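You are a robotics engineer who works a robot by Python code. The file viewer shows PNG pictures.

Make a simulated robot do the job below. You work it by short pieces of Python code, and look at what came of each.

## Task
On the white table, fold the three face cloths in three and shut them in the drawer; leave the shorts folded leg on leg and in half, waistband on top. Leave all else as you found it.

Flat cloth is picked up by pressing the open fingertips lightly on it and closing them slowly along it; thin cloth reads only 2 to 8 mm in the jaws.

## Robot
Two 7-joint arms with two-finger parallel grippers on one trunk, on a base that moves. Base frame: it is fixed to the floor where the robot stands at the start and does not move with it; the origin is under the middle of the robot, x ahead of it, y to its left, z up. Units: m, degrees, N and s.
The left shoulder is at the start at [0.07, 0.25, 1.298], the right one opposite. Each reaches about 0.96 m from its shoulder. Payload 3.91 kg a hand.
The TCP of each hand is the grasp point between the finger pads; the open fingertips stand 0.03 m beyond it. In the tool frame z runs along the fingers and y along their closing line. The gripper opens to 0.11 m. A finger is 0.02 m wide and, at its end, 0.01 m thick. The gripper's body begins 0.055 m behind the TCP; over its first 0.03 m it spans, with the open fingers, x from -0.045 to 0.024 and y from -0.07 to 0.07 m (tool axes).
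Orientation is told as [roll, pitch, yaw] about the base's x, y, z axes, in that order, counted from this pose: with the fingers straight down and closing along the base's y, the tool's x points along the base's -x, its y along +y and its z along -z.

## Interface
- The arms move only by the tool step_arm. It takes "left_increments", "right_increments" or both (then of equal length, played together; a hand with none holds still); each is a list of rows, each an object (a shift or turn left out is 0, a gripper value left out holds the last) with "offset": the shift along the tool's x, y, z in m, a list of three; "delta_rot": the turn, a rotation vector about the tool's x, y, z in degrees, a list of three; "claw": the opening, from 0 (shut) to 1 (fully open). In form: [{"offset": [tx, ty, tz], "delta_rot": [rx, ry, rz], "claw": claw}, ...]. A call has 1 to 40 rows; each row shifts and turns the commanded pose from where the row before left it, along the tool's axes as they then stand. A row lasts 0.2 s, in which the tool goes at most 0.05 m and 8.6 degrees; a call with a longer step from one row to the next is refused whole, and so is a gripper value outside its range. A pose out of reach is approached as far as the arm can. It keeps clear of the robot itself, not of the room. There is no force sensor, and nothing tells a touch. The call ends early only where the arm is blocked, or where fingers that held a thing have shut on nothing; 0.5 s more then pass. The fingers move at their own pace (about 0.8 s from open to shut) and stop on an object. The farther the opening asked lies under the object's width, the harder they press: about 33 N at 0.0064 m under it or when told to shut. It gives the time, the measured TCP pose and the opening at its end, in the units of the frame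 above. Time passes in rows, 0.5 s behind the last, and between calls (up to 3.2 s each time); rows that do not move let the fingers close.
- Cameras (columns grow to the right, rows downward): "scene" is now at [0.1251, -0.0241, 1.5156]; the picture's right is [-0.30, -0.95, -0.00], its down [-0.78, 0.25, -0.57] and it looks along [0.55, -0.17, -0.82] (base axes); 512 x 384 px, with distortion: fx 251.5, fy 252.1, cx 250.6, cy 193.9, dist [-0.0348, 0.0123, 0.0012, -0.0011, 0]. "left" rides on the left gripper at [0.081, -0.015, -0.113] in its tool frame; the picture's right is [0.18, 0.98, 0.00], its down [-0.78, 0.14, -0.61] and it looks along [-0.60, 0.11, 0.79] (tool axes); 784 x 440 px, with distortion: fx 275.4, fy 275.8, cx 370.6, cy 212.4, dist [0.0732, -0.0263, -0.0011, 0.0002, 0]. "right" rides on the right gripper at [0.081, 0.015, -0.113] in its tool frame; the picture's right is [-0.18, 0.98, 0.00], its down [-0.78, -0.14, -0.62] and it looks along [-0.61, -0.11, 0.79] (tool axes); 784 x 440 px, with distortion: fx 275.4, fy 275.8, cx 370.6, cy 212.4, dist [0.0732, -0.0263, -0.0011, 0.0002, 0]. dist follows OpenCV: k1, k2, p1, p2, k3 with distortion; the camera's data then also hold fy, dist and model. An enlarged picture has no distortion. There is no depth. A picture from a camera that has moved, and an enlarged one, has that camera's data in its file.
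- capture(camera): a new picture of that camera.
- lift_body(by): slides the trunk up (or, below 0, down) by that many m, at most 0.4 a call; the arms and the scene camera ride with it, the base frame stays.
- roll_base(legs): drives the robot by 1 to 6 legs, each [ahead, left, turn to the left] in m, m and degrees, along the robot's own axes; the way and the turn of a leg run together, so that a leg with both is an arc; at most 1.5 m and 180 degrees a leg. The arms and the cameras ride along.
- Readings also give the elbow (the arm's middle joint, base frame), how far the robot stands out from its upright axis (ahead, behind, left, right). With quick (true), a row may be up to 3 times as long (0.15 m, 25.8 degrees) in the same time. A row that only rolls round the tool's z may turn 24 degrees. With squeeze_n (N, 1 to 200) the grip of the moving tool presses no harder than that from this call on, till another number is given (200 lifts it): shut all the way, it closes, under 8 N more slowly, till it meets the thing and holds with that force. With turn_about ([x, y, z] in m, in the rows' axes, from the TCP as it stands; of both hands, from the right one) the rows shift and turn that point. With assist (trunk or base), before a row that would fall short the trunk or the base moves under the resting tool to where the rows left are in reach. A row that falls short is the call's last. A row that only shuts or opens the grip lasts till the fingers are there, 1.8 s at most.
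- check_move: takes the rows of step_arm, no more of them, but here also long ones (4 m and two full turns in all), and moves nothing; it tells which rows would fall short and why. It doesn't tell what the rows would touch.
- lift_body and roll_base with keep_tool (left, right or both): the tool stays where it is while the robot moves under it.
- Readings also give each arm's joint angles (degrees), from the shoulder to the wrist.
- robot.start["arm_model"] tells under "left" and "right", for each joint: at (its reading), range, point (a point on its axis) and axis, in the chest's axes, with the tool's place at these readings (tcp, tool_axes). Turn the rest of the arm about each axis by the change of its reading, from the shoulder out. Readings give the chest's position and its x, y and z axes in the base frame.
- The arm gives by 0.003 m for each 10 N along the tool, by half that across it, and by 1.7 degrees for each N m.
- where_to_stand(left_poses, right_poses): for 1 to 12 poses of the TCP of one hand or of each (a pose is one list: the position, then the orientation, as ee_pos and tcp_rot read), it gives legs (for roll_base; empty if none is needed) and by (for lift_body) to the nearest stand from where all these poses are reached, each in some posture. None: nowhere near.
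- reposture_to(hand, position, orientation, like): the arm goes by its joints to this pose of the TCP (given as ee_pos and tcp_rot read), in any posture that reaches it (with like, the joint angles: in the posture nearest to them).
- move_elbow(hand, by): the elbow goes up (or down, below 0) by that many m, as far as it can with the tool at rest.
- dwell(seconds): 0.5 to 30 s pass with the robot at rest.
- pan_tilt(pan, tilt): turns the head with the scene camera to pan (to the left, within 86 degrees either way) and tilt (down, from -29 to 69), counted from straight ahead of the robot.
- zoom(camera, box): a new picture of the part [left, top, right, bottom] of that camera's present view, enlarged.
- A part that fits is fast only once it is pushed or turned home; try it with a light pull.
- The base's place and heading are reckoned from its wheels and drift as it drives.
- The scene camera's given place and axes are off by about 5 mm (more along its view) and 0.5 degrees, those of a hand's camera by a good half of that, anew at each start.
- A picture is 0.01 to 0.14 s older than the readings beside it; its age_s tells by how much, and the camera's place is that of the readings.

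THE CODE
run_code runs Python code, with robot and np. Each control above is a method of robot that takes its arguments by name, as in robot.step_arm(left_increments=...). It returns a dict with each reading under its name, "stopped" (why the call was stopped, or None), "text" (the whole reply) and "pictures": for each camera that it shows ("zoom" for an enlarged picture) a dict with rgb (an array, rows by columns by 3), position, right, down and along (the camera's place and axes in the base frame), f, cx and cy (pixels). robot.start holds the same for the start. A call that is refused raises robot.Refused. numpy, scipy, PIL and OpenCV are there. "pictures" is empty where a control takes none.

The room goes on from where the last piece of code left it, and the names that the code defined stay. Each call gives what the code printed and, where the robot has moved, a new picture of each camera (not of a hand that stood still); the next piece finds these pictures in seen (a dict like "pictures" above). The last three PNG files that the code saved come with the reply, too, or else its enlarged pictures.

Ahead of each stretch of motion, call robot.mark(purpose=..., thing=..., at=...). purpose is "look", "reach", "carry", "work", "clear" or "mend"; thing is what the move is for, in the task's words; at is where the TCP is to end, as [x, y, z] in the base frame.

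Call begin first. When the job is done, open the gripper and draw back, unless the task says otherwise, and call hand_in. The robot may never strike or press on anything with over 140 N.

Request:
begin()

```text
The code runs in /workdir/runs/start0.
time_s: 0.0
left_ee_pos: [0.42, 0.0387, 0.8417]
left_tcp_rot: [0.3, 0.5, -0.1]
left_grip_width: 0.11
left_joint angles: [37.7, 23.2, -72.5, 107.8, 43.3, -96.9, 74.0]
left_elbow: [0.3039, 0.3901, 1.0051]
right_ee_pos: [0.4393, -0.3839, 0.8657]
right_tcp_rot: [-0.5, 0.1, -0.2]
right_grip_width: 0.11
right_joint angles: [12.5, 59.5, -33.8, 113.2, 54.7, -86.4, 37.1]
right_elbow: [0.1321, -0.5891, 1.0939]
trunk travel left (down, up): [-0.733, 0.207]
robot x, y, heading: [-0.0012, 0.0025, -0.2]
stands out: [0.5, 0.29, 0.46, 0.68]
chest position: [0.0036, -0.0013, 1.2981]
chest axes: [[1.0, 0.0, -0.0028], [0.0, 1.0, 0.0012], [0.0028, -0.0012, 1.0]]
head pan, tilt: [-17.5, 54.9]
at 0 s; pictures: scene, right, left
```

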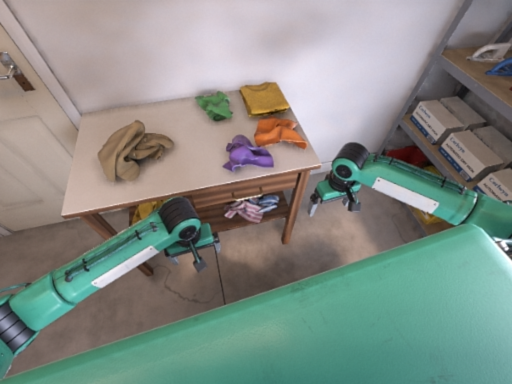

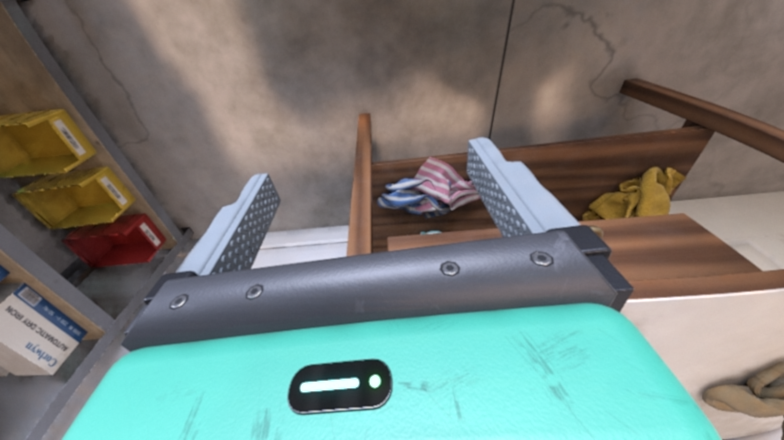

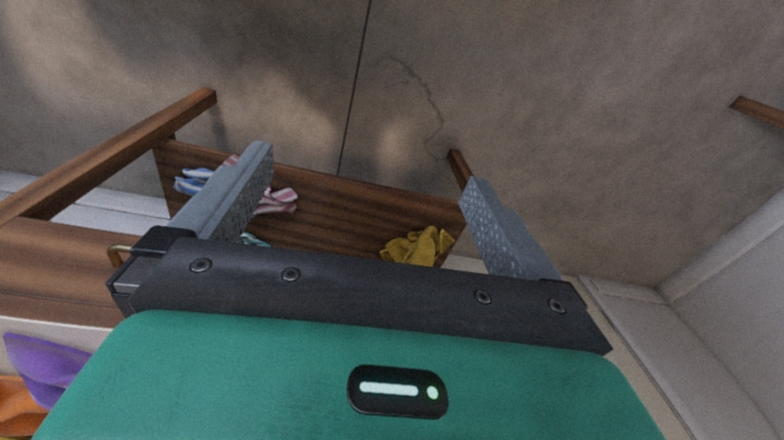

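```python
import json
print({k:(v if k!='pictures' and k!='arm_model' else '...') for k,v in robot.start.items()})
for k,v in robot.start['pictures'].items(): print(k,{a:b for a,b in v.items() if a!='rgb'})
print(robot.start['arm_model'])
z=robot.zoom(camera='scene',box=[50,60,340,277])
print(z['text'])
z=robot.zoom(camera='scene',box=[180,70,330,182])
z=robot.zoom(camera='scene',box=[80,100,200,190])
```

```text
{'stopped': None, 'text': 'time_s: 0.0\nleft_ee_pos: [0.42, 0.0387, 0.8417]\nleft_tcp_rot: [0.3, 0.5, -0.1]\nleft_grip_width: 0.11\nleft_joint angles: [37.7, 23.2, -72.5, 107.8, 43.3, -96.9, 74.0]\nleft_elbow: [0.3039, 0.3901, 1.0051]\nright_ee_pos: [0.4393, -0.3839, 0.8657]\nright_tcp_rot: [-0.5, 0.1, -0.2]\nright_grip_width: 0.11\nright_joint angles: [12.5, 59.5, -33.8, 113.2, 54.7, -86.4, 37.1]\nright_elbow: [0.1321, -0.5891, 1.0939]\ntrunk travel left (down, up): [-0.733, 0.207]\nrobot x, y, heading: [-0.0012, 0.0025, -0.2]\nstands out: [0.5, 0.29, 0.46, 0.68]\nchest position: [0.0036, -0.0013, 1.2981]\nchest axes: [[1.0, 0.0, -0.0028], [0.0, 1.0, 0.0012], [0.0028, -0.0012, 1.0]]\nhead pan, tilt: [-17.5, 54.9]', 'time_s': 0.0, 'left_ee_pos': [0.42, 0.0387, 0.8417], 'left_tcp_rot': [0.3, 0.5, -0.1], 'left_grip_width': 0.11, 'left_joint angles': [37.7, 23.2, -72.5, 107.8, 43.3, -96.9, 74.0], 'left_elbow': [0.3039, 0.3901, 1.0051], 'right_ee_pos': [0.4393, -0.3839, 0.8657], 'right_tcp_rot': [-0.5, 0.1, -0.2], 'right_grip_width': 0.11, 'right_joint angles': [12.5, 59.5, -33.8, 113.2, 54.7, -86.4, 37.1], 'right_elbow': [0.1321, -0.5891, 1.0939], 'trunk travel left (down, up)': [-0.733, 0.207], 'robot x, y, heading': [-0.0012, 0.0025, -0.2], 'stands out': [0.5, 0.29, 0.46, 0.68], 'chest position': [0.0036, -0.0013, 1.2981], 'chest axes': [[1.0, 0.0, -0.0028], [0.0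, 1.0, 0.0012], [0.0028, -0.0012, 1.0]], 'head pan, tilt': [-17.5, 54.9], 'pictures': '...', 'arm_model': '...'}
scene {'position': array([ 0.1251, -0.0241,  1.5156]), 'right': array([-3.009e-01, -9.537e-01, -3.000e-04]), 'down': array([-0.7818,  0.2468, -0.5726]), 'along': array([ 0.5461, -0.1721, -0.8199]), 'f': 251.5, 'cx': 250.6, 'cy': 193.9, 'fy': 252.1, 'dist': array([-0.0348,  0.0123,  0.0012, -0.0011,  0.    ]), 'model': 'radial', 'age_s': 0.041}
right {'position': array([ 0.3605, -0.3668,  0.9777]), 'right': array([ 0.1821,  0.9832, -0.0095]), 'down': array([ 0.7762, -0.1378,  0.6152]), 'along': array([ 0.6037, -0.1194, -0.7883]), 'f': 275.4, 'cx': 370.6, 'cy': 212.4, 'fy': 275.8, 'dist': array([ 0.0732, -0.0263, -0.0011,  0.0002,  0.    ]), 'model': 'radial', 'age_s': 0.036}
left {'position': array([0.3406, 0.0238, 0.9552]), 'right': array([-0.1762,  0.9843,  0.0071]), 'down': array([0.7816, 0.1354, 0.6089]), 'along': array([ 0.5984,  0.1128, -0.7932]), 'f': 275.4, 'cx': 370.6, 'cy': 212.4, 'fy': 275.8, 'dist': array([ 0.0732, -0.0263, -0.0011,  0.0002,  0.    ]), 'model': 'radial', 'age_s': 0.02}
{'left': {'at': [37.73, 23.19, -72.5, 107.82, 43.28, -96.95, 74.0], 'range': [[-66.0, 170.0], [-23.0, 147.0], [-147.0, 147.0], [2.0, 144.0], [-164.0, 164.0], [-115.0, 115.0], [-172.0, 172.0]], 'point': [[0.0663, 0.1759, 0.0003], [0.0663, 0.2515, 0.0002], [0.1341, 0.2987, -0.0869], [0.3015, 0.3912, -0.2923], [0.3474, 0.2802, -0.293], [0.416, 0.04, -0.2637], [0.4158, 0.0401, -0.3187]], 'axis': [[0.0, -1.0, 0.0012], [0.7892, 0.0007, 0.6141], [-0.5645, -0.393, 0.7259], [-0.68, -0.2771, -0.6788], [-0.2728, 0.955, -0.1166], [-0.9616, -0.2743, 0.0028], [0.0039, -0.0034, 1.0]], 'slides': [False, False, False, False, False, False, False], 'tcp': [0.4153, 0.0406, -0.4537], 'tool_axes':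 [[-1.0, 0.0013, 0.0039], [0.0014, 1.0, 0.0034], [-0.0039, 0.0034, -1.0]]}, 'right': {'at': [12.53, 59.46, -33.77, 113.23, 54.73, -86.43, 37.13], 'range': [[-66.0, 170.0], [-23.0, 147.0], [-147.0, 147.0], [2.0, 144.0], [-164.0, 164.0], [-115.0, 115.0], [-172.0, 172.0]], 'point': [[0.0663, -0.1729, 0.0007], [0.0663, -0.2485, 0.0008], [0.0797, -0.3519, -0.0586], [0.1293, -0.5876, -0.2028], [0.2331, -0.5302, -0.222], [0.4338, -0.3795, -0.2387], [0.434, -0.3801, -0.2937]], 'axis': [[0.0, -1.0, 0.0012], [-0.9756, -0.0003, -0.2198], [0.1117, -0.8618, -0.4948], [0.385, -0.4215, 0.8211], [0.7978, 0.5992, -0.0665], [0.6011, -0.7991, 0.0112], [0.0034, -0.0115, -0.9999]], 'slides': [False, False, False, False, False, False, False], 'tcp': [0.4344, -0.3817, -0.4287], 'tool_axes': [[-1.0, 0.0031, -0.0035], [0.0031, 0.9999, -0.0115], [0.0034, -0.0115, -0.9999]]}}
1.73 times; it has an f, cx and cy of its own
at 0 s; pictures: 002_zoom.png, 003_zoom.png, 004_zoom.png
```

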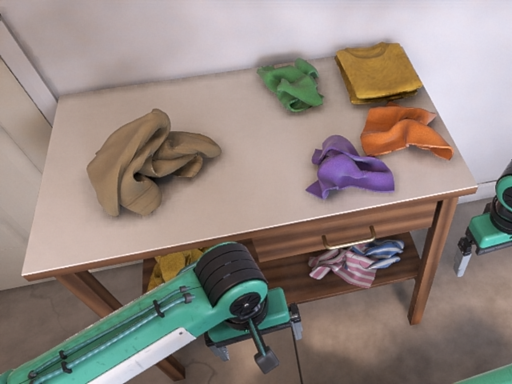

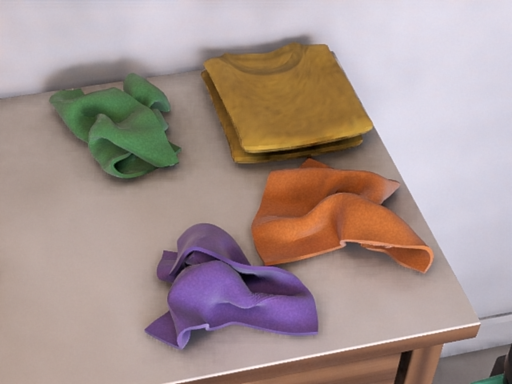

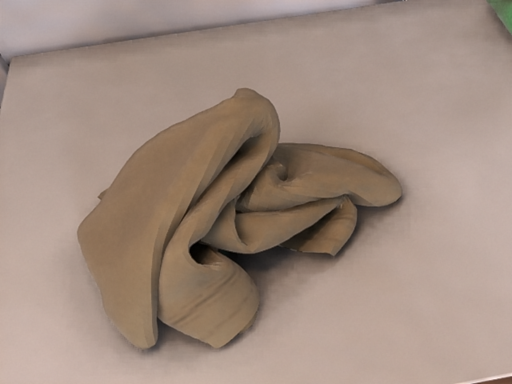

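```python
import cv2, numpy as np
from PIL import Image
from scipy.spatial.transform import Rotation as Rot
np.set_printoptions(precision=4,suppress=True)
def ray(p,u,v):
    K=np.array([[p['f'],0,p['cx']],[0,p.get('fy',p['f']),p['cy']],[0,0,1.]])
    d=p.get('dist',None)
    if d is not None:
        xy=cv2.undistortPoints(np.array([[[u,v]]],float),K,np.array(d,float))[0,0]
    else: xy=np.array([(u-p['cx'])/p['f'],(v-p['cy'])/p.get('fy',p['f'])])
    r=xy[0]*np.array(p['right'])+xy[1]*np.array(p['down'])+np.array(p['along'])
    return np.array(p['position']),r/np.linalg.norm(r)
def onz(p,u,v,z):
    o,r=ray(p,u,v); return o+r*(z-o[2])/r[2]
def onx(p,u,v,x):
    o,r=ray(p,u,v); return o+r*(x-o[0])/r[0]
def proj(p,P):
    P=np.atleast_2d(P)-np.array(p['position'])
    c=np.stack([P@p['right'],P@p['down'],P@p['along']],1)
    K=np.array([[p['f'],0,p['cx']],[0,p.get('fy',p['f']),p['cy']],[0,0,1.]])
    d=p.get('dist',None)
    d=np.zeros(5) if d is None else np.array(d,float)
    return cv2.projectPoints(c,np.zeros(3),np.zeros(3),K,d)[0][:,0]
def tri(*obs):
    A=np.zeros((3,3));b=np.zeros(3);rs=[]
    for p,u,v in obs:
        o,r=ray(p,u,v);M=np.eye(3)-np.outer(r,r);A+=M;b+=M@o;rs.append((o,M))
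    X=np.linalg.solve(A,b)
    return X,[float(np.linalg.norm(M@(X-o))) for o,M in rs]
def zoom(cam,box):
    return robot.zoom(camera=cam,box=box)['pictures']['zoom']
S0=robot.start['pictures']
za=zoom('scene',[190,150,330,255])
zb=zoom('left',[0,150,240,420])
zc=zoom('right',[480,160,784,420])
for z in (za,zb,zc): print({a:b for a,b in z.items() if a!='rgb'},z['rgb'].shape)
```

```text
{'position': array([ 0.1251, -0.0241,  1.5156]), 'right': array([-0.3009, -0.9537, -0.0003]), 'down': array([-0.7818,  0.2468, -0.5726]), 'along': array([ 0.5461, -0.1721, -0.8199]), 'f': 915.9, 'cx': 221.0, 'cy': 160.6, 'age_s': 0.041} (384, 512, 3)
{'position': array([0.3406, 0.0238, 0.9552]), 'right': array([-0.1762,  0.9843,  0.0071]), 'down': array([0.7816, 0.1354, 0.6089]), 'along': array([ 0.5984,  0.1128, -0.7932]), 'f': 464.1, 'cx': 730.6, 'cy': 103.0, 'age_s': 0.02} (443, 784, 3)
{'position': array([ 0.3605, -0.3668,  0.9777]), 'right': array([ 0.1821,  0.9832, -0.0095]), 'down': array([ 0.7762, -0.1378,  0.6152]), 'along': array([ 0.6037, -0.1194, -0.7883]), 'f': 467.6, 'cx': 47.6, 'cy': 87.4, 'age_s': 0.036} (443, 784, 3)
at 0 s; pictures: 005_zoom.png, 006_zoom.png, 007_zoom.png
```

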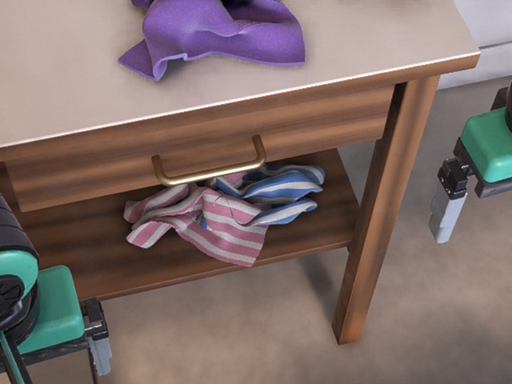

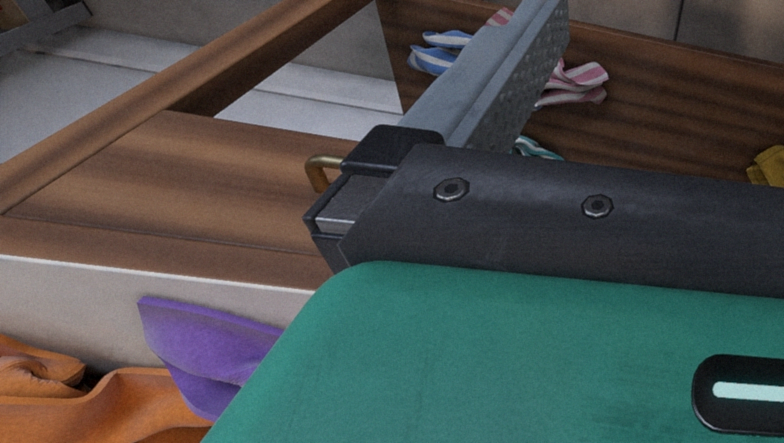

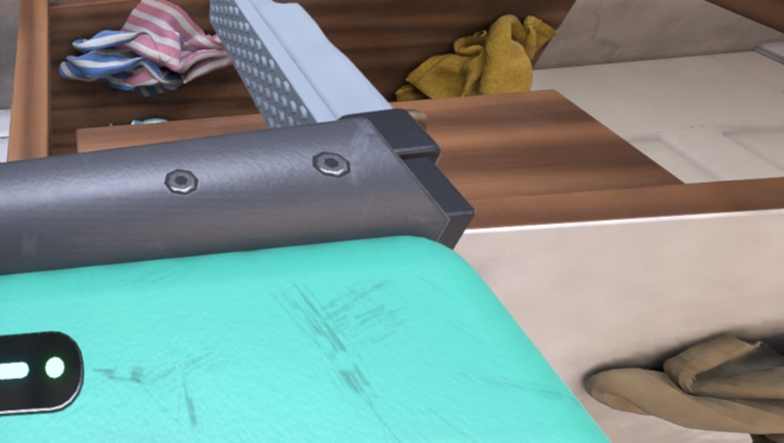

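```python
print('purple corner',tri((za,304,63),(zb,138,299)))
print('drawer br',tri((za,382,139),(zb,165,110),(zc,77,130)))
print('drawer bl',tri((za,21,212),(zc,556,90)))
print('handle r',tri((za,262,160),(zb,311,163)))
print('leg foot',onz(za,339,345,0),onz(za,359,341,0))
# table front edge as intersection of planes
def plane(p,a,b):
    o,r1=ray(p,*a);o,r2=ray(p,*b);n=np.cross(r1,r2);n/=np.linalg.norm(n);return o,n
for q,a,b in ((zb,(0,256),(316,290)),(zc,(470,231),(783,210))):
    o2,n2=plane(q,a,b)
    for uv in ((0,146),(479,52)):
        o,r=ray(za,*uv); t=((o2-o)@n2)/(r@n2); print('edge',o+t*r)
for h in (0.73,0.75,0.77):
    print(h,[onz(S0['scene'],*uv,h) for uv in ((321,165),(62,215),(82,115))])
```

```text
purple corner (array([ 0.6909, -0.2979,  0.7942]), [0.006566726686202889, 0.006566726686202919])
drawer br (array([ 0.6689, -0.398 ,  0.6476]), [0.006545205417703305, 0.006678422575473073, 0.000518504425107661])
drawer bl (array([0.6991, 0.0276, 0.6483]), [0.0035366199447207725, 0.003536619944720833])
handle r (array([ 0.6466, -0.2395,  0.7045]), [0.006125221548541357, 0.0061252215485410625])
leg foot [ 0.6922 -0.4216  0.    ] [ 0.6886 -0.4583  0.    ]
edge [0.702  0.0253 0.7746]
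edge [ 0.6687 -0.4853  0.7776]
edge [0.7    0.0252 0.7772]
edge [ 0.664  -0.4812  0.7841]
0.73 [array([ 0.6998, -0.5124,  0.73  ]), array([0.7669, 0.4951, 0.73  ]), array([1.3572, 0.4662, 0.73  ])]
0.75 [array([ 0.6851, -0.5   ,  0.75  ]), array([0.7505, 0.4819, 0.75  ]), array([1.3258, 0.4537, 0.75  ])]
0.77 [array([ 0.6705, -0.4875,  0.77  ]), array([0.7342, 0.4687, 0.77  ]), array([1.2945, 0.4412, 0.77  ])]
at 0 s; pictures: none, as the robot has not moved
```

```python
ZT=0.775
def ortho(x0,x1,y0,y1,z=None,res=0.001,cam='scene',name='top.png',grid=0.05,tiles=(2,2),pts=None):
    z=ZT if z is None else z
    p=robot.capture(camera=cam)['pictures'][cam]
    H=int(round((x1-x0)/res));W=int(round((y1-y0)/res))
    out=np.zeros((H,W,3),np.uint8)
    xs=x1-(np.arange(H)+.5)*res; ys=y1-(np.arange(W)+.5)*res
    h,w=p['rgb'].shape[:2]
    for i in range(tiles[0]):
        for j in range(tiles[1]):
            a,b=i*H//tiles[0],(i+1)*H//tiles[0];c,d=j*W//tiles[1],(j+1)*W//tiles[1]
            cs=proj(p,np.array([[xs[a],ys[c],z],[xs[a],ys[d-1],z],[xs[b-1],ys[c],z],[xs[b-1],ys[d-1],z]]))
            box=[max(0,cs[:,0].min()-4),max(0,cs[:,1].min()-4),min(w,cs[:,0].max()+4),min(h,cs[:,1].max()+4)]
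            try: q=zoom(cam,[int(v) for v in box])
            except Exception as e: print('zoom fail',box,e); continue
            X,Y=np.meshgrid(xs[a:b],ys[c:d],indexing='ij')
            P=np.stack([X,Y,np.full_like(X,z)],-1)-q['position']
            zz=P@q['along'];u=q['f']*(P@q['right'])/zz+q['cx'];v=q['f']*(P@q['down'])/zz+q['cy']
            out[a:b,c:d]=cv2.remap(np.ascontiguousarray(q['rgb']),u.astype(np.float32),v.astype(np.float32),cv2.INTER_CUBIC)
    raw=out.copy()
    if grid:
        ov=out.copy()
        for x in np.arange(np.ceil(x0/grid)*grid,x1,grid):
            r=int((x1-x)/res);cv2.line(ov,(0,r),(W,r),(0,0,0),1);cv2.putText(out,'%.2f'%x,(2,r-2),0,0.42,(0,0,255),1);cv2.putText(ov,'%.2f'%x,(2,r-2),0,0.42,(0,0,255),1)
        for y in np.arange(np.ceil(y0/grid)*grid,y1,grid):
            c=int((y1-y)/res);cv2.line(ov,(c,0),(c,H),(0,0,0),1);cv2.putText(out,'%.2f'%y,(c+2,12),0,0.42,(0,0,255),1);cv2.putText(ov,'%.2f'%y,(c+2,12),0,0.42,(0,0,255),1)
        out=cv2.addWeighted(out,0.75,ov,0.25,0)
    if pts is not None:
        for P in pts: cv2.circle(out,(int((y1-P[1])/res),int((x1-P[0])/res)),4,(255,0,0),1)
    Image.fromarray(out).save(name)
    return dict(img=raw,x1=x1,y1=y1,res=res,z=z,pos=p['position'])
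m=ortho(0.6,1.35,-0.55,0.55,tiles=(2,3))
```

```text
at 0 s; pictures: top.png
```

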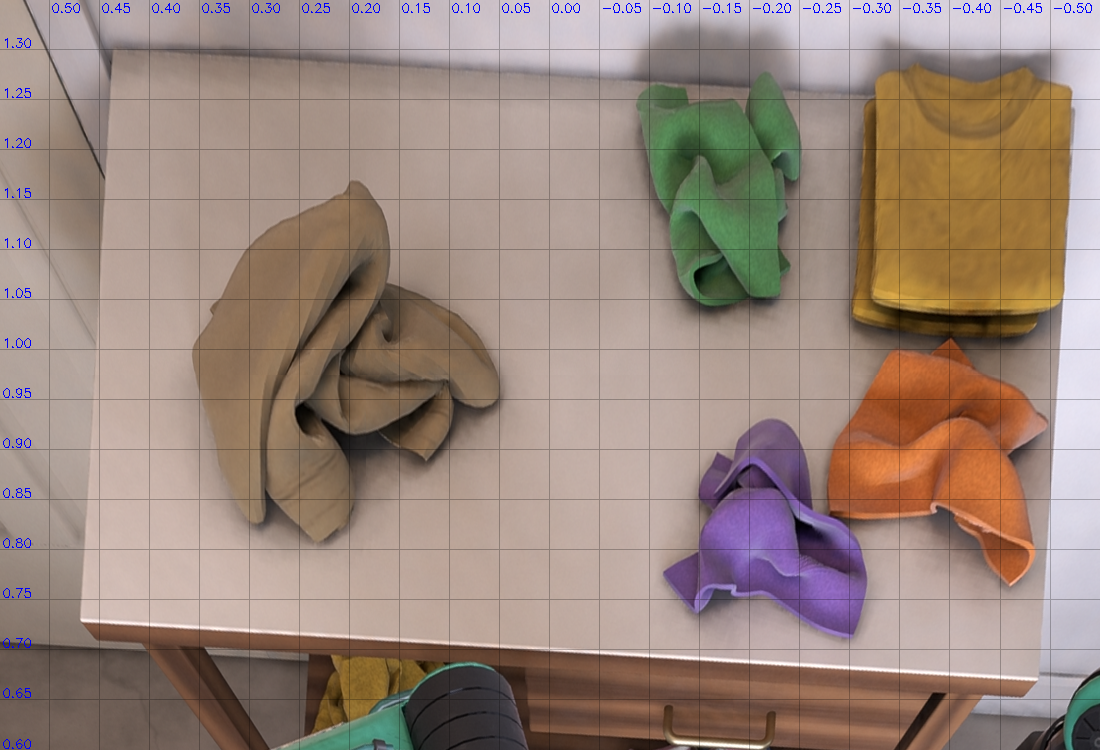

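```python
AM=robot.start['arm_model']
R0=np.diag([-1.,1,-1])
def RPY(r): return Rot.from_euler('xyz',r,degrees=True).as_matrix()@R0
def toRPY(R): return Rot.from_matrix(R@R0.T).as_euler('xyz',degrees=True)
def fk(h,q,full=False):
    m=AM[h];R=np.eye(3);t=np.zeros(3);pts=[];axs=[]
    for i in range(7):
        a=np.array(m['axis'][i]);a=a/np.linalg.norm(a);p=np.array(m['point'][i])
        pts.append(R@p+t);axs.append(R@a)
        Ri=Rot.from_rotvec(a*np.radians(q[i]-m['at'][i])).as_matrix()
        t=R@(p-Ri@p)+t;R=R@Ri
    P=R@np.array(m['tcp'])+t;RT=R@np.array(m['tool_axes']).T
    return (P,RT,np.array(pts),np.array(axs)) if full else (P,RT)
def ik(h,P,R,q0,it=60):
    q=np.array(q0,float);rg=np.array(AM[h]['range'])
    for _ in range(it):
        p,r,pts,axs=fk(h,q,True)
        e=np.r_[P-p,0.3*Rot.from_matrix(R@r.T).as_rotvec()]
        if np.linalg.norm(e)<2e-4:break
        J=np.vstack([np.cross(axs,p-pts).T,0.3*axs.T])
        w=np.where(((q<=rg[:,0]+3.01)|(q>=rg[:,1]-3.01)),0.05,1.)
        Jw=J*w
        dq=w*(Jw.T@np.linalg.solve(Jw@Jw.T+1e-3*np.eye(6),e))
        dq=np.degrees(dq);dq*=min(1,15/np.abs(dq).max())
        q=np.clip(q+dq,rg[:,0]+3,rg[:,1]-3)
    return q,np.linalg.norm(e)
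for h in ('left','right'):
    P,R,pts,axs=fk(h,AM[h]['at'],True)
    print(h,'upper',np.linalg.norm(pts[3]-pts[1]),'fore',np.linalg.norm(pts[5]-pts[3]),'wrist-tcp',np.linalg.norm(P-pts[5]))
def test(h,P,rpy,base=(0.22,-0.1,1.25),q0=None):
    q,e=ik(h,np.array(P)-np.array(base),RPY(rpy),AM[h]['at'] if q0 is None else q0)
    pts=fk(h,q,True)[2]+np.array(base)
    print(h,P,rpy,'err %.4f'%e,q.round(0),'elbow',pts[3].round(2))
for x in (0.72,0.85,1.0):
  for pit in (-45,0,45):
    test('left',[x,0.02,0.805],toRPY(Rot.from_euler('y',pit,degrees=True).as_matrix()@RPY([0,0,-90])).round(1))
    test('right',[x,-0.22,0.805],toRPY(Rot.from_euler('y',pit,degrees=True).as_matrix()@RPY([0,0,90])).round(1))
z1=zoom('scene',[215,128,281,178])
z2=zoom('scene',[248,108,314,158])
z3=zoom('scene',[182,82,248,131])
```

```text
left upper 0.4004889261889772 fore 0.37049919028251604 wrist-tcp 0.1900022368289384
right upper 0.40051313336768374 fore 0.3705599411701162 wrist-tcp 0.19001368371777863
left [0.72, 0.02, 0.805] [ 45.  -0. -90.] err 0.0000 [  61.   34. -111.  114.    4.  -77.   16.] elbow [0.58 0.36 1.08]
right [0.72, -0.22, 0.805] [-45.  -0.  90.] err 0.0000 [ 33.  36. -77. 115.  -4. -77.  -9.] elbow [ 0.47 -0.57  0.97]
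left [0.72, 0.02, 0.805] [  0.   0. -90.] err 0.0000 [ 56.  33. -86. 101.  59. -82. -21.] elbow [0.57 0.35 1.06]
right [0.72, -0.22, 0.805] [ 0.  0. 90.] err 0.0000 [ 40.  30. -64. 101.  48. -94. -30.] elbow [ 0.52 -0.53  0.98]
left [0.72, 0.02, 0.805] [-45.   0. -90.] err 0.0001 [  53.   20.  -74.   68.   90. -110.  -41.] elbow [0.59 0.27 1.02]
right [0.72, -0.22, 0.805] [45.  0. 90.] err 0.0000 [  50.   20.  -70.   68.   87. -112.  -41.] elbow [ 0.59 -0.47  1.01]
left [0.85, 0.02, 0.805] [ 45.  -0. -90.] err 0.0002 [  64.   31. -103.   96.   13.  -63.    5.] elbow [0.6  0.34 1.09]
right [0.85, -0.22, 0.805] [-45.  -0.  90.] err 0.0000 [ 42.  31. -74.  96.   6. -66. -16.] elbow [ 0.53 -0.54  0.99]
left [0.85, 0.02, 0.805] [  0.   0. -90.] err 0.0000 [ 60.  24. -82.  76.  65. -80. -38.] elbow [0.61 0.3  1.07]
right [0.85, -0.22, 0.805] [ 0.  0. 90.] err 0.0001 [ 49.  21. -63.  76.  52. -89. -44.] elbow [ 0.58 -0.48  1.01]
left [0.85, 0.02, 0.805] [-45.   0. -90.] err 0.0037 [  65.   -7.  -78.    6.   82. -111.  -76.] elbow [0.65 0.08 1.09]
right [0.85, -0.22, 0.805] [45.  0. 90.] err 0.0034 [  65.   -7.  -73.    6.   78. -111.  -77.] elbow [ 0.65 -0.28  1.09]
left [1.0, 0.02, 0.805] [ 45.  -0. -90.] err 0.0000 [ 65.  20. -97.  65.  25. -46. -11.] elbow [0.63 0.27 1.09]
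right [1.0, -0.22, 0.805] [-45.  -0.  90.] err 0.0000 [ 52.  19. -72.  65.  16. -51. -28.] elbow [ 0.59 -0.46  1.02]
left [1.0, 0.02, 0.805] [  0.   0. -90.] err 0.0002 [ 68.  -3. -76.  14.  70. -73. -72.] elbow [0.66 0.11 1.11]
right [1.0, -0.22, 0.805] [ 0.  0. 90.] err 0.0002 [ 67.  -3. -60.  15.  55. -75. -73.] elbow [ 0.66 -0.31  1.1 ]
left [1.0, 0.02, 0.805] [-45.   0. -90.] err 0.1216 [  68.   -0.  -73.   17.   79. -105.  -72.] elbow [0.66 0.13 1.11]
right [1.0, -0.22, 0.805] [45.  0. 90.] err 0.1236 [  69.   -6.  -62.    5.   66. -104.  -79.] elbow [ 0.66 -0.29  1.12]
at 0 s; pictures: 015_zoom.png, 016_zoom.png, 017_zoom.png
```

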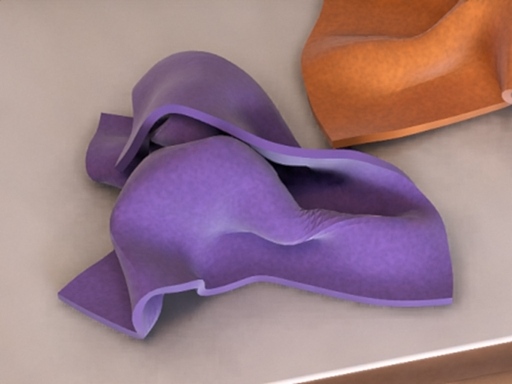

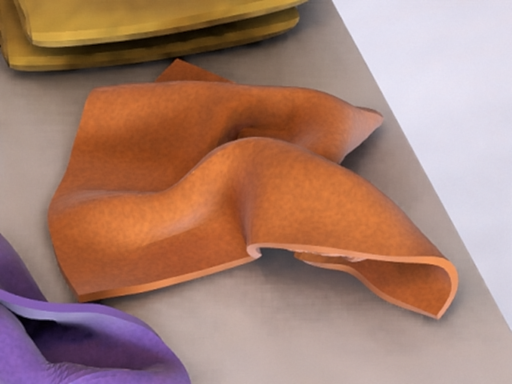

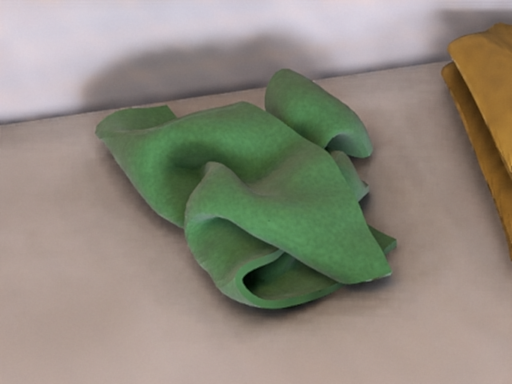

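```python
from scipy.interpolate import PchipInterpolator
ST=dict(robot.start)
CL={'left':1.0,'right':1.0}
def upd(r,show=True):
    global ST
    for k,v in r.items():
        if k not in('pictures',): ST[k]=v
    if show:
        print('stopped:',r.get('stopped'),'| t',ST['time_s'])
        for h in('left','right'): print(' ',h,ST[h+'_ee_pos'],ST[h+'_tcp_rot'],'w',ST[h+'_grip_width'],'q',ST[h+'_joint angles'])
    return r
def pose(h): return np.array(ST[h+'_ee_pos'],float),RPY(ST[h+'_tcp_rot'])
def Rz(a): return Rot.from_euler('z',a,degrees=True).as_matrix()
def Ry(a): return Rot.from_euler('y',a,degrees=True).as_matrix()
def Rx(a): return Rot.from_euler('x',a,degrees=True).as_matrix()
def path(h,wps,start=None):
    """wps: list of (n_rows,P,R,claw); smooth interpolation; returns list of (P,R,claw)"""
    P0,Ra=pose(h) if start is None else start
    ts=[0];Ps=[P0];Rs=[Ra];cs=[CL[h]]
    for n,P,R,c in wps:
        ts.append(ts[-1]+n);Ps.append(Ps[-1] if P is None else np.array(P,float));Rs.append(Rs[-1] if R is None else R);cs.append(cs[-1] if c is None else c)
    T=np.arange(1,ts[-1]+1)
    PP=PchipInterpolator(ts,np.array(Ps),axis=0)(T) if len(ts)>2 else np.array([Ps[0]+(Ps[1]-Ps[0])*t/ts[1] for t in T])
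    from scipy.spatial.transform import Slerp
    RR=Slerp(ts,Rot.from_matrix(np.array(Rs)))(T).as_matrix()
    cc=np.interp(T,ts,cs)
    return [(PP[i],RR[i],float(cc[i])) for i in range(len(T))]
def rows(h,pl,start=None):
    P,R=pose(h) if start is None else start
    out=[]
    for P2,R2,c in pl:
        out.append({'offset':[float(v) for v in R.T@(P2-P)],'delta_rot':[float(v) for v in Rot.from_matrix(R.T@R2).as_rotvec(degrees=True)],'claw':float(np.clip(c,0,1))})
        P,R=P2,R2
    return out
CMD={}
def start_of(h):
    P,R=pose(h)
    return (P,R)
def go(L=None,R=None,check=False,show=True,**kw):
    a={};pls={}
    for h,w in(('left',L),('right',R)):
        if w is not None:
            s=start_of(h);pls[h]=path(h,w,s);a[h+'_increments']=rows(h,pls[h],s)
    mx=max(np.linalg.norm(r['offset']) for v in a.values() for r in v);mr=max(np.linalg.norm(r['delta_rot']) for v in a.values() for r in v)
    if check:
        r=robot.check_move(**a);print('maxstep %.3f %.1f'%(mx,mr),r['text']);return r
    r=robot.step_arm(**a,**kw);upd(r,show)
    for h in pls:
        CL[h]=pls[h][-1][2];CMD[h]=pls[h][-1][:2]
        if show: print('  err',h,(pose(h)[0]-CMD[h][0]).round(4))
    if r['stopped']: print(r['text'])
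    return r
Lw=[(11,[0.42,0.23,0.93],RPY([0,0,-90]),0.45)]
Rw=[(11,[0.42,-0.27,0.93],RPY([0,0,90]),0.45)]
c=go(Lw,Rw,check=True)
robot.mark(purpose='reach',thing='face cloths',at=[0.66,0.10,0.93])
r=go(Lw,Rw)
r=upd(robot.roll_base(legs=[[0.25,-0.095,-3.5]]))
print(r['text'])
r=upd(robot.pan_tilt(pan=0,tilt=57),False)
```

```text
maxstep 0.019 8.2 every row is in reach
stopped: None | t 3.3
  left [0.4189, 0.2315, 0.93] [0.2, -0.2, -89.8] w 0.049 q [53.5, 55.7, -79.2, 125.6, 62.0, -85.4, -20.9]
  right [0.4191, -0.2692, 0.9312] [0.1, 0.3, 90.1] w 0.049 q [30.2, 55.2, -50.8, 125.5, 57.3, -95.8, -32.9]
  err left [-0.0011  0.0015  0.    ]
  err right [-0.0009  0.0008  0.0012]
stopped: None | t 5.7
  left [0.6902, 0.0987, 0.9299] [-0.1, -0.1, -93.4] w 0.049 q [53.6, 55.6, -79.2, 125.5, 62.2, -85.6, -20.8]
  right [0.6594, -0.4002, 0.9305] [0.2, 0.2, 86.5] w 0.049 q [30.2, 55.2, -50.8, 125.5, 57.3, -95.8, -32.9]
time_s: 5.7
left_ee_pos: [0.6902, 0.0987, 0.9299]
left_tcp_rot: [-0.1, -0.1, -93.4]
left_grip_width: 0.049
left_joint angles: [53.6, 55.6, -79.2, 125.5, 62.2, -85.6, -20.8]
left_elbow: [0.56, 0.446, 1.1579]
right_ee_pos: [0.6594, -0.4002, 0.9305]
right_tcp_rot: [0.2, 0.2, 86.5]
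right_grip_width: 0.049
right_joint angles: [30.2, 55.2, -50.8, 125.5, 57.3, -95.8, -32.9]
right_elbow: [0.4231, -0.686, 1.0971]
trunk travel left (down, up): [-0.734, 0.206]
robot x, y, heading: [0.2576, -0.1065, -3.5]
stands out: [0.48, 0.29, 0.64, 0.65]
chest position: [0.2617, -0.1059, 1.2984]
chest axes: [[0.998, -0.0627, -0.0035], [0.0627, 0.998, 0.0005], [0.0035, -0.0007, 1.0]]
head pan, tilt: [-17.5, 54.9]
at 7 s; pictures: scene, right, left
```

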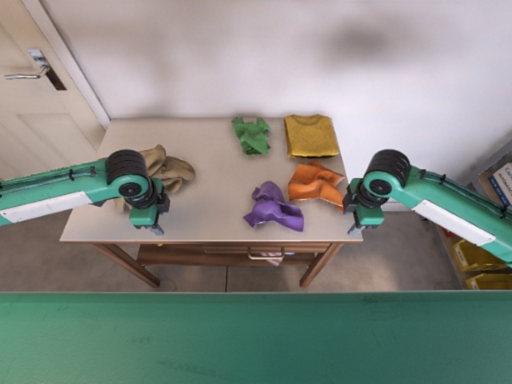

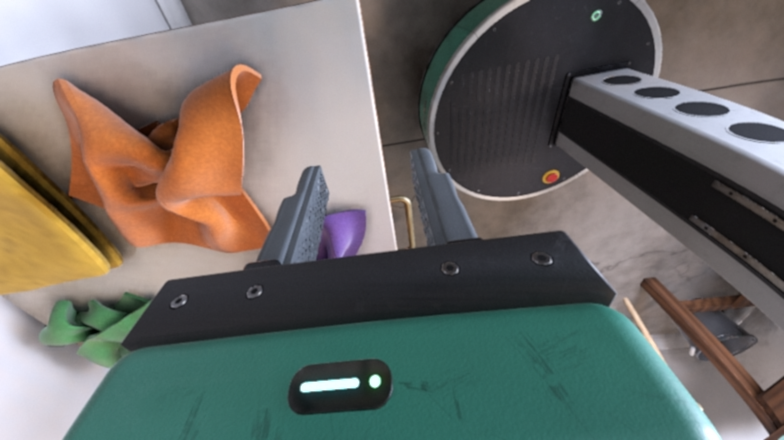

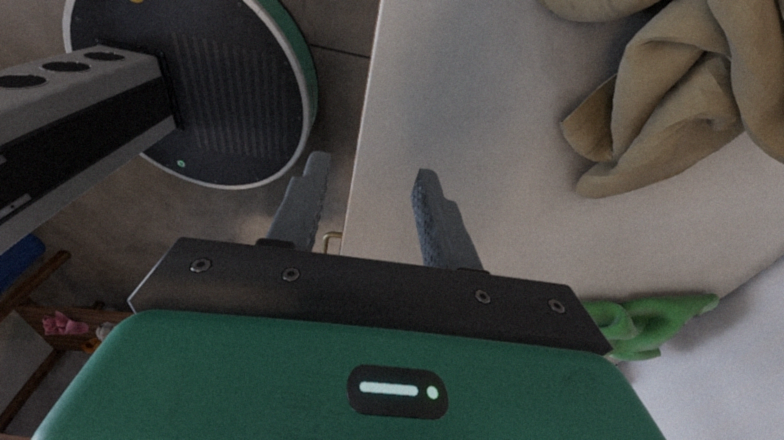

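```python
S1={c:robot.capture(camera=c)['pictures'][c] for c in('scene','left','right')}
print({a:b for a,b in S1['scene'].items() if a!='rgb'})
s1=zoom('scene',[235,155,375,260])
r1=zoom('right',[30,0,430,270])
s2=zoom('scene',[238,178,310,232])
```

```text
{'position': array([ 0.3832, -0.1131,  1.5133]), 'right': array([-0.0637, -0.998 , -0.0001]), 'down': array([-0.8387,  0.0536, -0.5419]), 'along': array([ 0.5408, -0.0345, -0.8405]), 'f': 251.5, 'cx': 250.6, 'cy': 193.9, 'fy': 252.1, 'dist': array([-0.0348,  0.0123,  0.0012, -0.0011,  0.    ]), 'model': 'radial', 'age_s': 0.04}
at 7 s; pictures: 026_zoom.png, 027_zoom.png, 028_zoom.png
```

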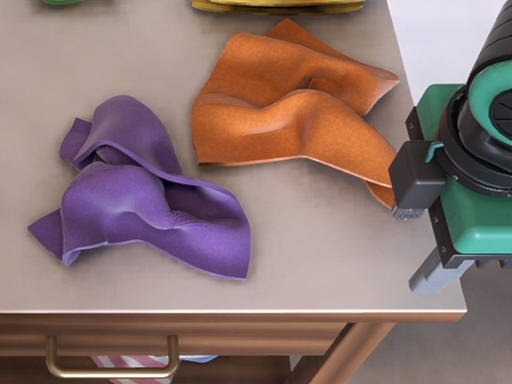

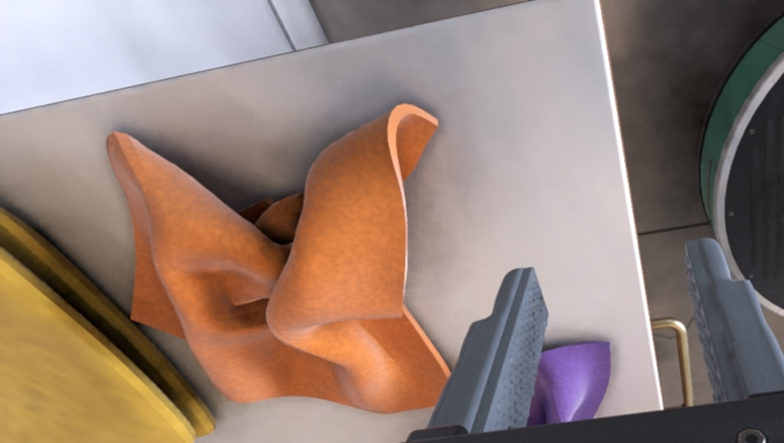

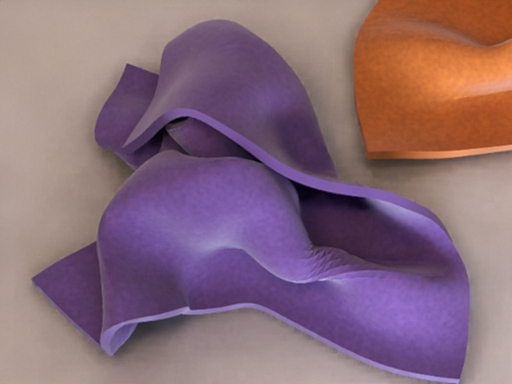

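```python
print('orange far corner',tri((s1,289,19),(r1,132,319)))
print('orange right tip',tri((s1,398,79),(r1,112,134)))
print('purple R',tri((s1,246,278),(r1,610,343)))
print('handle R',tri((s1,174,370),(r1,680,324)))
# front edge
o2,n2=plane(r1,(597,5),(661,405))
for uv in ((10,311),(465,311)):
    o,r=ray(s1,*uv); t=((o2-o)@n2)/(r@n2); print('edge',o+t*r)
o2,n2=plane(r1,(5,115),(520,2))
for uv in ((387,5),(466,309)):
    o,r=ray(s1,*uv); t=((o2-o)@n2)/(r@n2); print('right edge',o+t*r)
o2,n2=plane(S1['left'],(381,2),(342,240))
for uv in ((10,311),(465,311)):
    o,r=ray(s1,*uv); t=((o2-o)@n2)/(r@n2); print('edge(l)',o+t*r)
print('mast foot',tri((S1['right'],573,76),(S1['left'],175,125)),tri((S1['right'],556,143),(S1['left'],160,56)))
print('two stands: purple L',tri((z1,58,294),(s2,33,280)),'table FR',tri((za,479,52),(s1,466,311)))
m=ortho(0.62,1.32,-0.55,0.25,tiles=(2,2))
```

```text
orange far corner (array([ 0.9784, -0.3897,  0.7988]), [0.00039141846789304, 0.0003914184678930055])
orange right tip (array([ 0.8974, -0.4817,  0.7962]), [2.3402299773682498e-05, 2.3402299773797207e-05])
purple R (array([ 0.6936, -0.2958,  0.7965]), [0.0028626033660616463, 0.0028626033660614893])
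handle R (array([ 0.6465, -0.2374,  0.7097]), [0.002803686740195252, 0.002803686740195363])
edge [ 0.6785 -0.0931  0.7989]
edge [ 0.651  -0.4674  0.8078]
right edge [ 1.0085 -0.506   0.7772]
right edge [ 0.6624 -0.4816  0.7822]
edge(l) [ 0.6696 -0.0937  0.8206]
edge(l) [ 0.6458 -0.4605  0.8214]
mast foot (array([ 0.1725, -0.1855,  0.2549]), [0.006977601704214066, 0.006977601704214167]) (array([ 0.1935, -0.0103,  0.2646]), [0.002826450181091362, 0.0028264501810912443])
two stands: purple L (array([ 0.7558, -0.1111,  0.7985]), [0.0004159800839055675, 0.0004159800839055322]) table FR (array([ 0.6557, -0.4743,  0.7954]), [0.00010567061068917113, 0.00010567061068914351])
at 7 s; pictures: top.png
```

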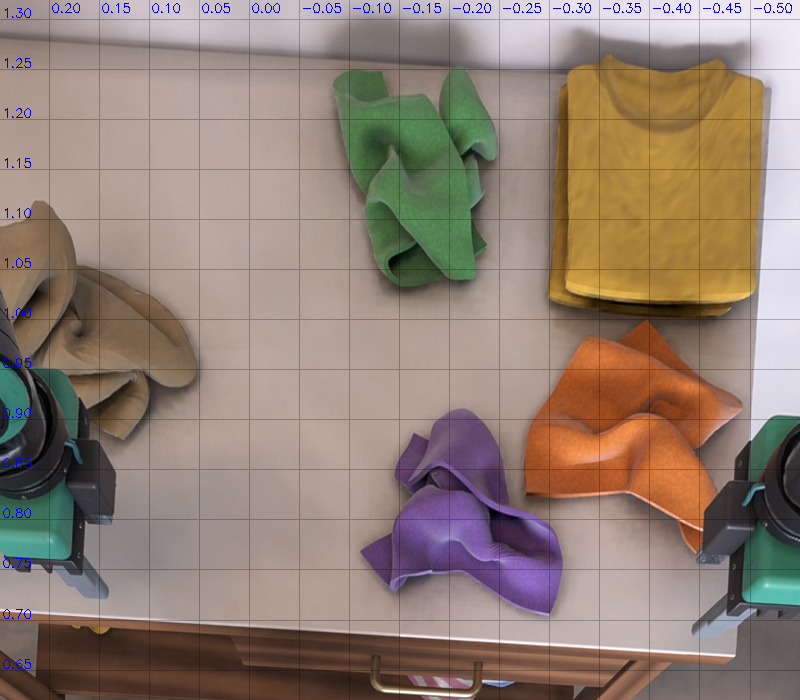

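```python
ZT=0.795
def tips(h,w=None,P=None,R=None):
    if P is None: P,R=pose(h)
    w=ST[h+'_grip_width'] if w is None else w
    return np.array([P+R@np.array([x,s*(w/2+t),0.03]) for s in(-1,1) for x,t in((-.01,0),(.01,0),(.01,.01),(-.01,.01))])
def draw(p,pts,name,up=1,col=(255,0,0)):
    im=p['rgb'].copy()
    if up!=1: im=cv2.resize(im,None,fx=up,fy=up,interpolation=cv2.INTER_CUBIC)
    for u,v in proj(p,pts): cv2.circle(im,(int(round((u+.5)*up-.5)),int(round((v+.5)*up-.5))),2,col,-1)
    Image.fromarray(im).save(name);return im
a=zoom('scene',[335,205,385,243]);b=zoom('scene',[135,205,185,243])
ia=draw(a,tips('right'),'a.png');ib=draw(b,tips('left'),'a.png')
Image.fromarray(np.hstack([ib,ia])).save('a.png')
a=zoom('right',[270,130,470,243]);b=zoom('left',[270,130,470,243])
ia=draw(a,tips('right'),'b.png');ib=draw(b,tips('left'),'b.png')
Image.fromarray(np.vstack([ib,ia])).save('b.png')
m=ortho(0.64,1.02,-0.52,-0.05,res=0.0005,tiles=(2,2))
```

```text
at 7 s; pictures: a.png, b.png, top.png
```

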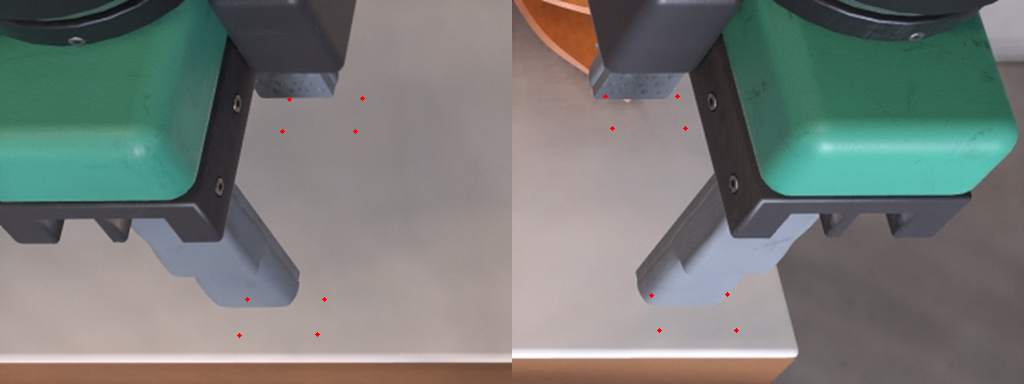

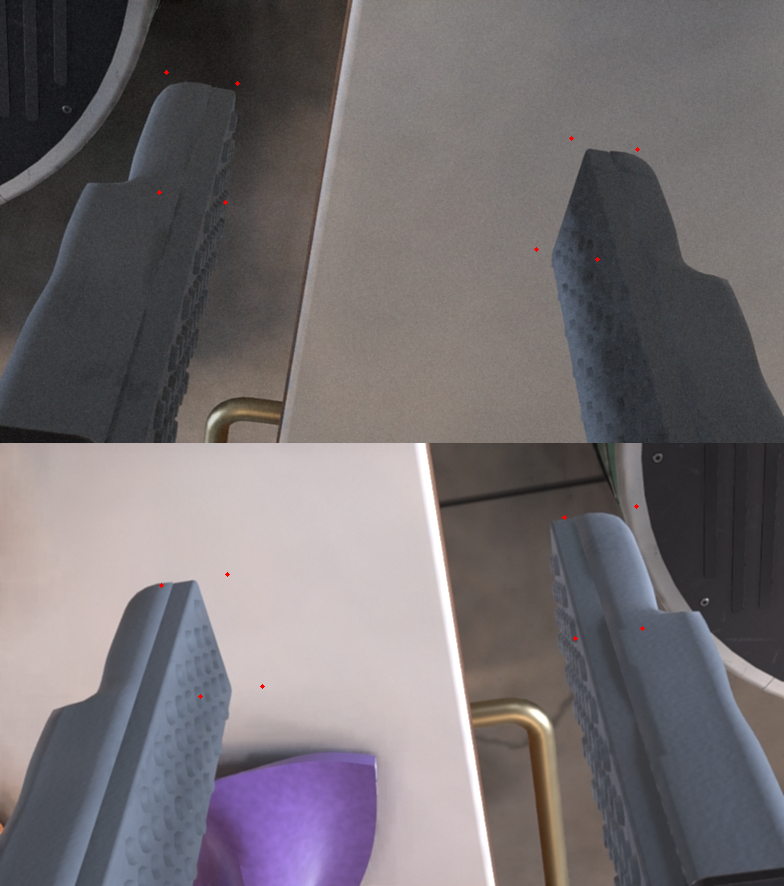

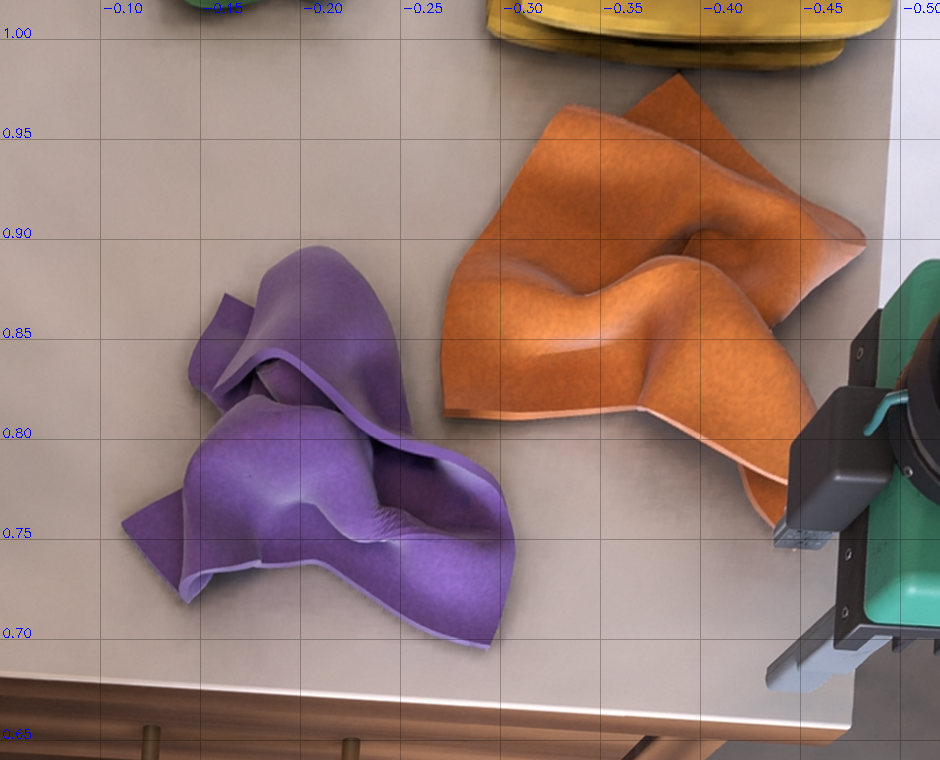

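```python
CORR={'scene':(-19/2575,-32/2575,0.69),'left':(8/1080,9/1080,0.16),'right':(-22/1080,5/1080,0.16)}
def fix(p,cam):
    if p.get('fixed'): return p
    du,dv,D=CORR[cam];q=dict(p);r,d,a=[np.array(p[k],float) for k in('right','down','along')]
    f=0.55 if cam=='scene' else 0.25
    q['right']=r+f*du*a;q['down']=d+f*dv*a;q['along']=a-f*du*r-f*dv*d
    q['position']=np.array(p['position'])-(1-f)*D*(du*r+dv*d);q['fixed']=True
    return q
def zoom(cam,box): return fix(robot.zoom(camera=cam,box=[int(b) for b in box])['pictures']['zoom'],cam)
def cap(cam): return fix(robot.capture(camera=cam)['pictures'][cam],cam)
s1f,r1f,s2f=fix(s1,'scene'),fix(r1,'right'),fix(s2,'scene')
print('orange far corner',tri((s1f,289,19),(r1f,132,319)))
print('orange right tip',tri((s1f,398,79),(r1f,112,134)))
print('purple R',tri((s1f,246,278),(r1f,610,343)))
print('handle R',tri((s1f,174,370),(r1f,680,324)))
o2,n2=plane(r1f,(597,5),(661,405))
for uv in ((10,311),(465,311)):
    o,r=ray(s1f,*uv); t=((o2-o)@n2)/(r@n2); print('edge',o+t*r)
o2,n2=plane(fix(S1['left'],'left'),(381,2),(342,240))
for uv in ((10,311),(465,311)):
    o,r=ray(s1f,*uv); t=((o2-o)@n2)/(r@n2); print('edge(l)',o+t*r)
print('two stands: purple L',tri((fix(z1,'scene'),58,294),(s2f,33,280)),'table FR',tri((fix(za,'scene'),479,52),(s1f,466,311)))
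l1=zoom('left',[520,40,784,230]); s3=zoom('scene',[140,145,215,201])
```

```text
orange far corner (array([ 0.9609, -0.3914,  0.8055]), [0.001735242672917409, 0.001735242672917414])
orange right tip (array([ 0.8786, -0.48  ,  0.8076]), [0.0016300939181676114, 0.0016300939181676107])
purple R (array([ 0.6859, -0.2988,  0.7983]), [0.00040039651328095443, 0.00040039651328075836])
handle R (array([ 0.6388, -0.2406,  0.7115]), [0.0005764933684648985, 0.0005764933684648865])
edge [ 0.674  -0.0977  0.7854]
edge [ 0.6472 -0.4795  0.7904]
edge(l) [ 0.6682 -0.098   0.7996]
edge(l) [ 0.6434 -0.4742  0.8008]
two stands: purple L (array([ 0.752 , -0.1158,  0.7851]), [0.0008112140458907998, 0.0008112140458907098]) table FR (array([ 0.6499, -0.4826,  0.7835]), [0.0011230664072894318, 0.0011230664072895496])
at 7 s; pictures: 043_zoom.png, 044_zoom.png
```

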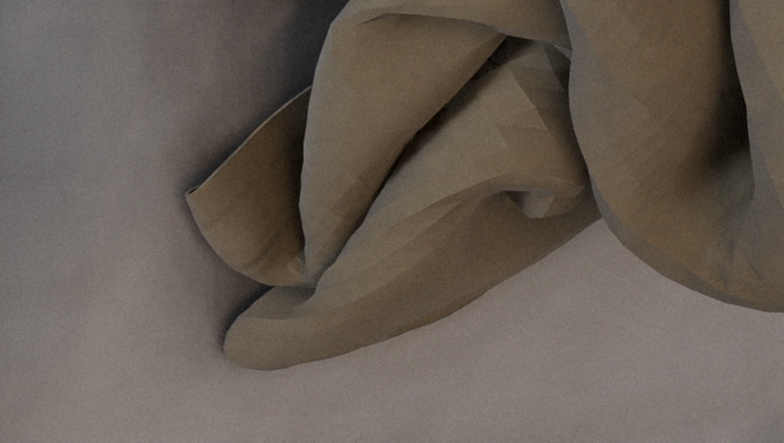

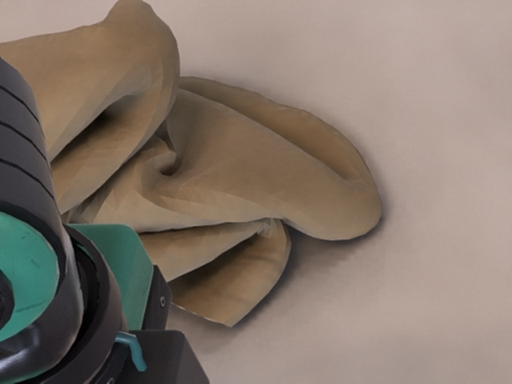

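```python
YAW=-3.6
RL=RPY([0,0,-90+YAW]);RR=RPY([0,0,90+YAW])
Lw=[(8,[0.745,-0.127,0.868],RL,0.5)]
Rw=[(8,[0.698,-0.284,0.868],RR,0.42)]
c=go(Lw,Rw,check=True)
robot.mark(purpose='reach',thing='purple face cloth',at=[0.745,-0.127,0.825])
r=go(Lw,Rw)
l2=zoom('left',[230,40,530,260]);r2=zoom('right',[230,40,530,260])
```

```text
maxstep 0.030 0.0 every row is in reach
stopped: None | t 9.0
  left [0.7446, -0.1278, 0.8681] [0.2, 0.1, -93.4] w 0.055 q [54.4, 19.4, -83.1, 98.1, 55.7, -89.0, -12.9]
  right [0.6983, -0.2838, 0.8676] [0.0, -0.1, 86.4] w 0.0461 q [33.1, 35.6, -59.6, 113.1, 46.3, -97.6, -28.2]
  err left [-0.0004 -0.0008  0.0001]
  err right [ 0.0003  0.0002 -0.0004]
at 9 s; pictures: scene, right, left, 047_zoom.png, 048_zoom.png
```

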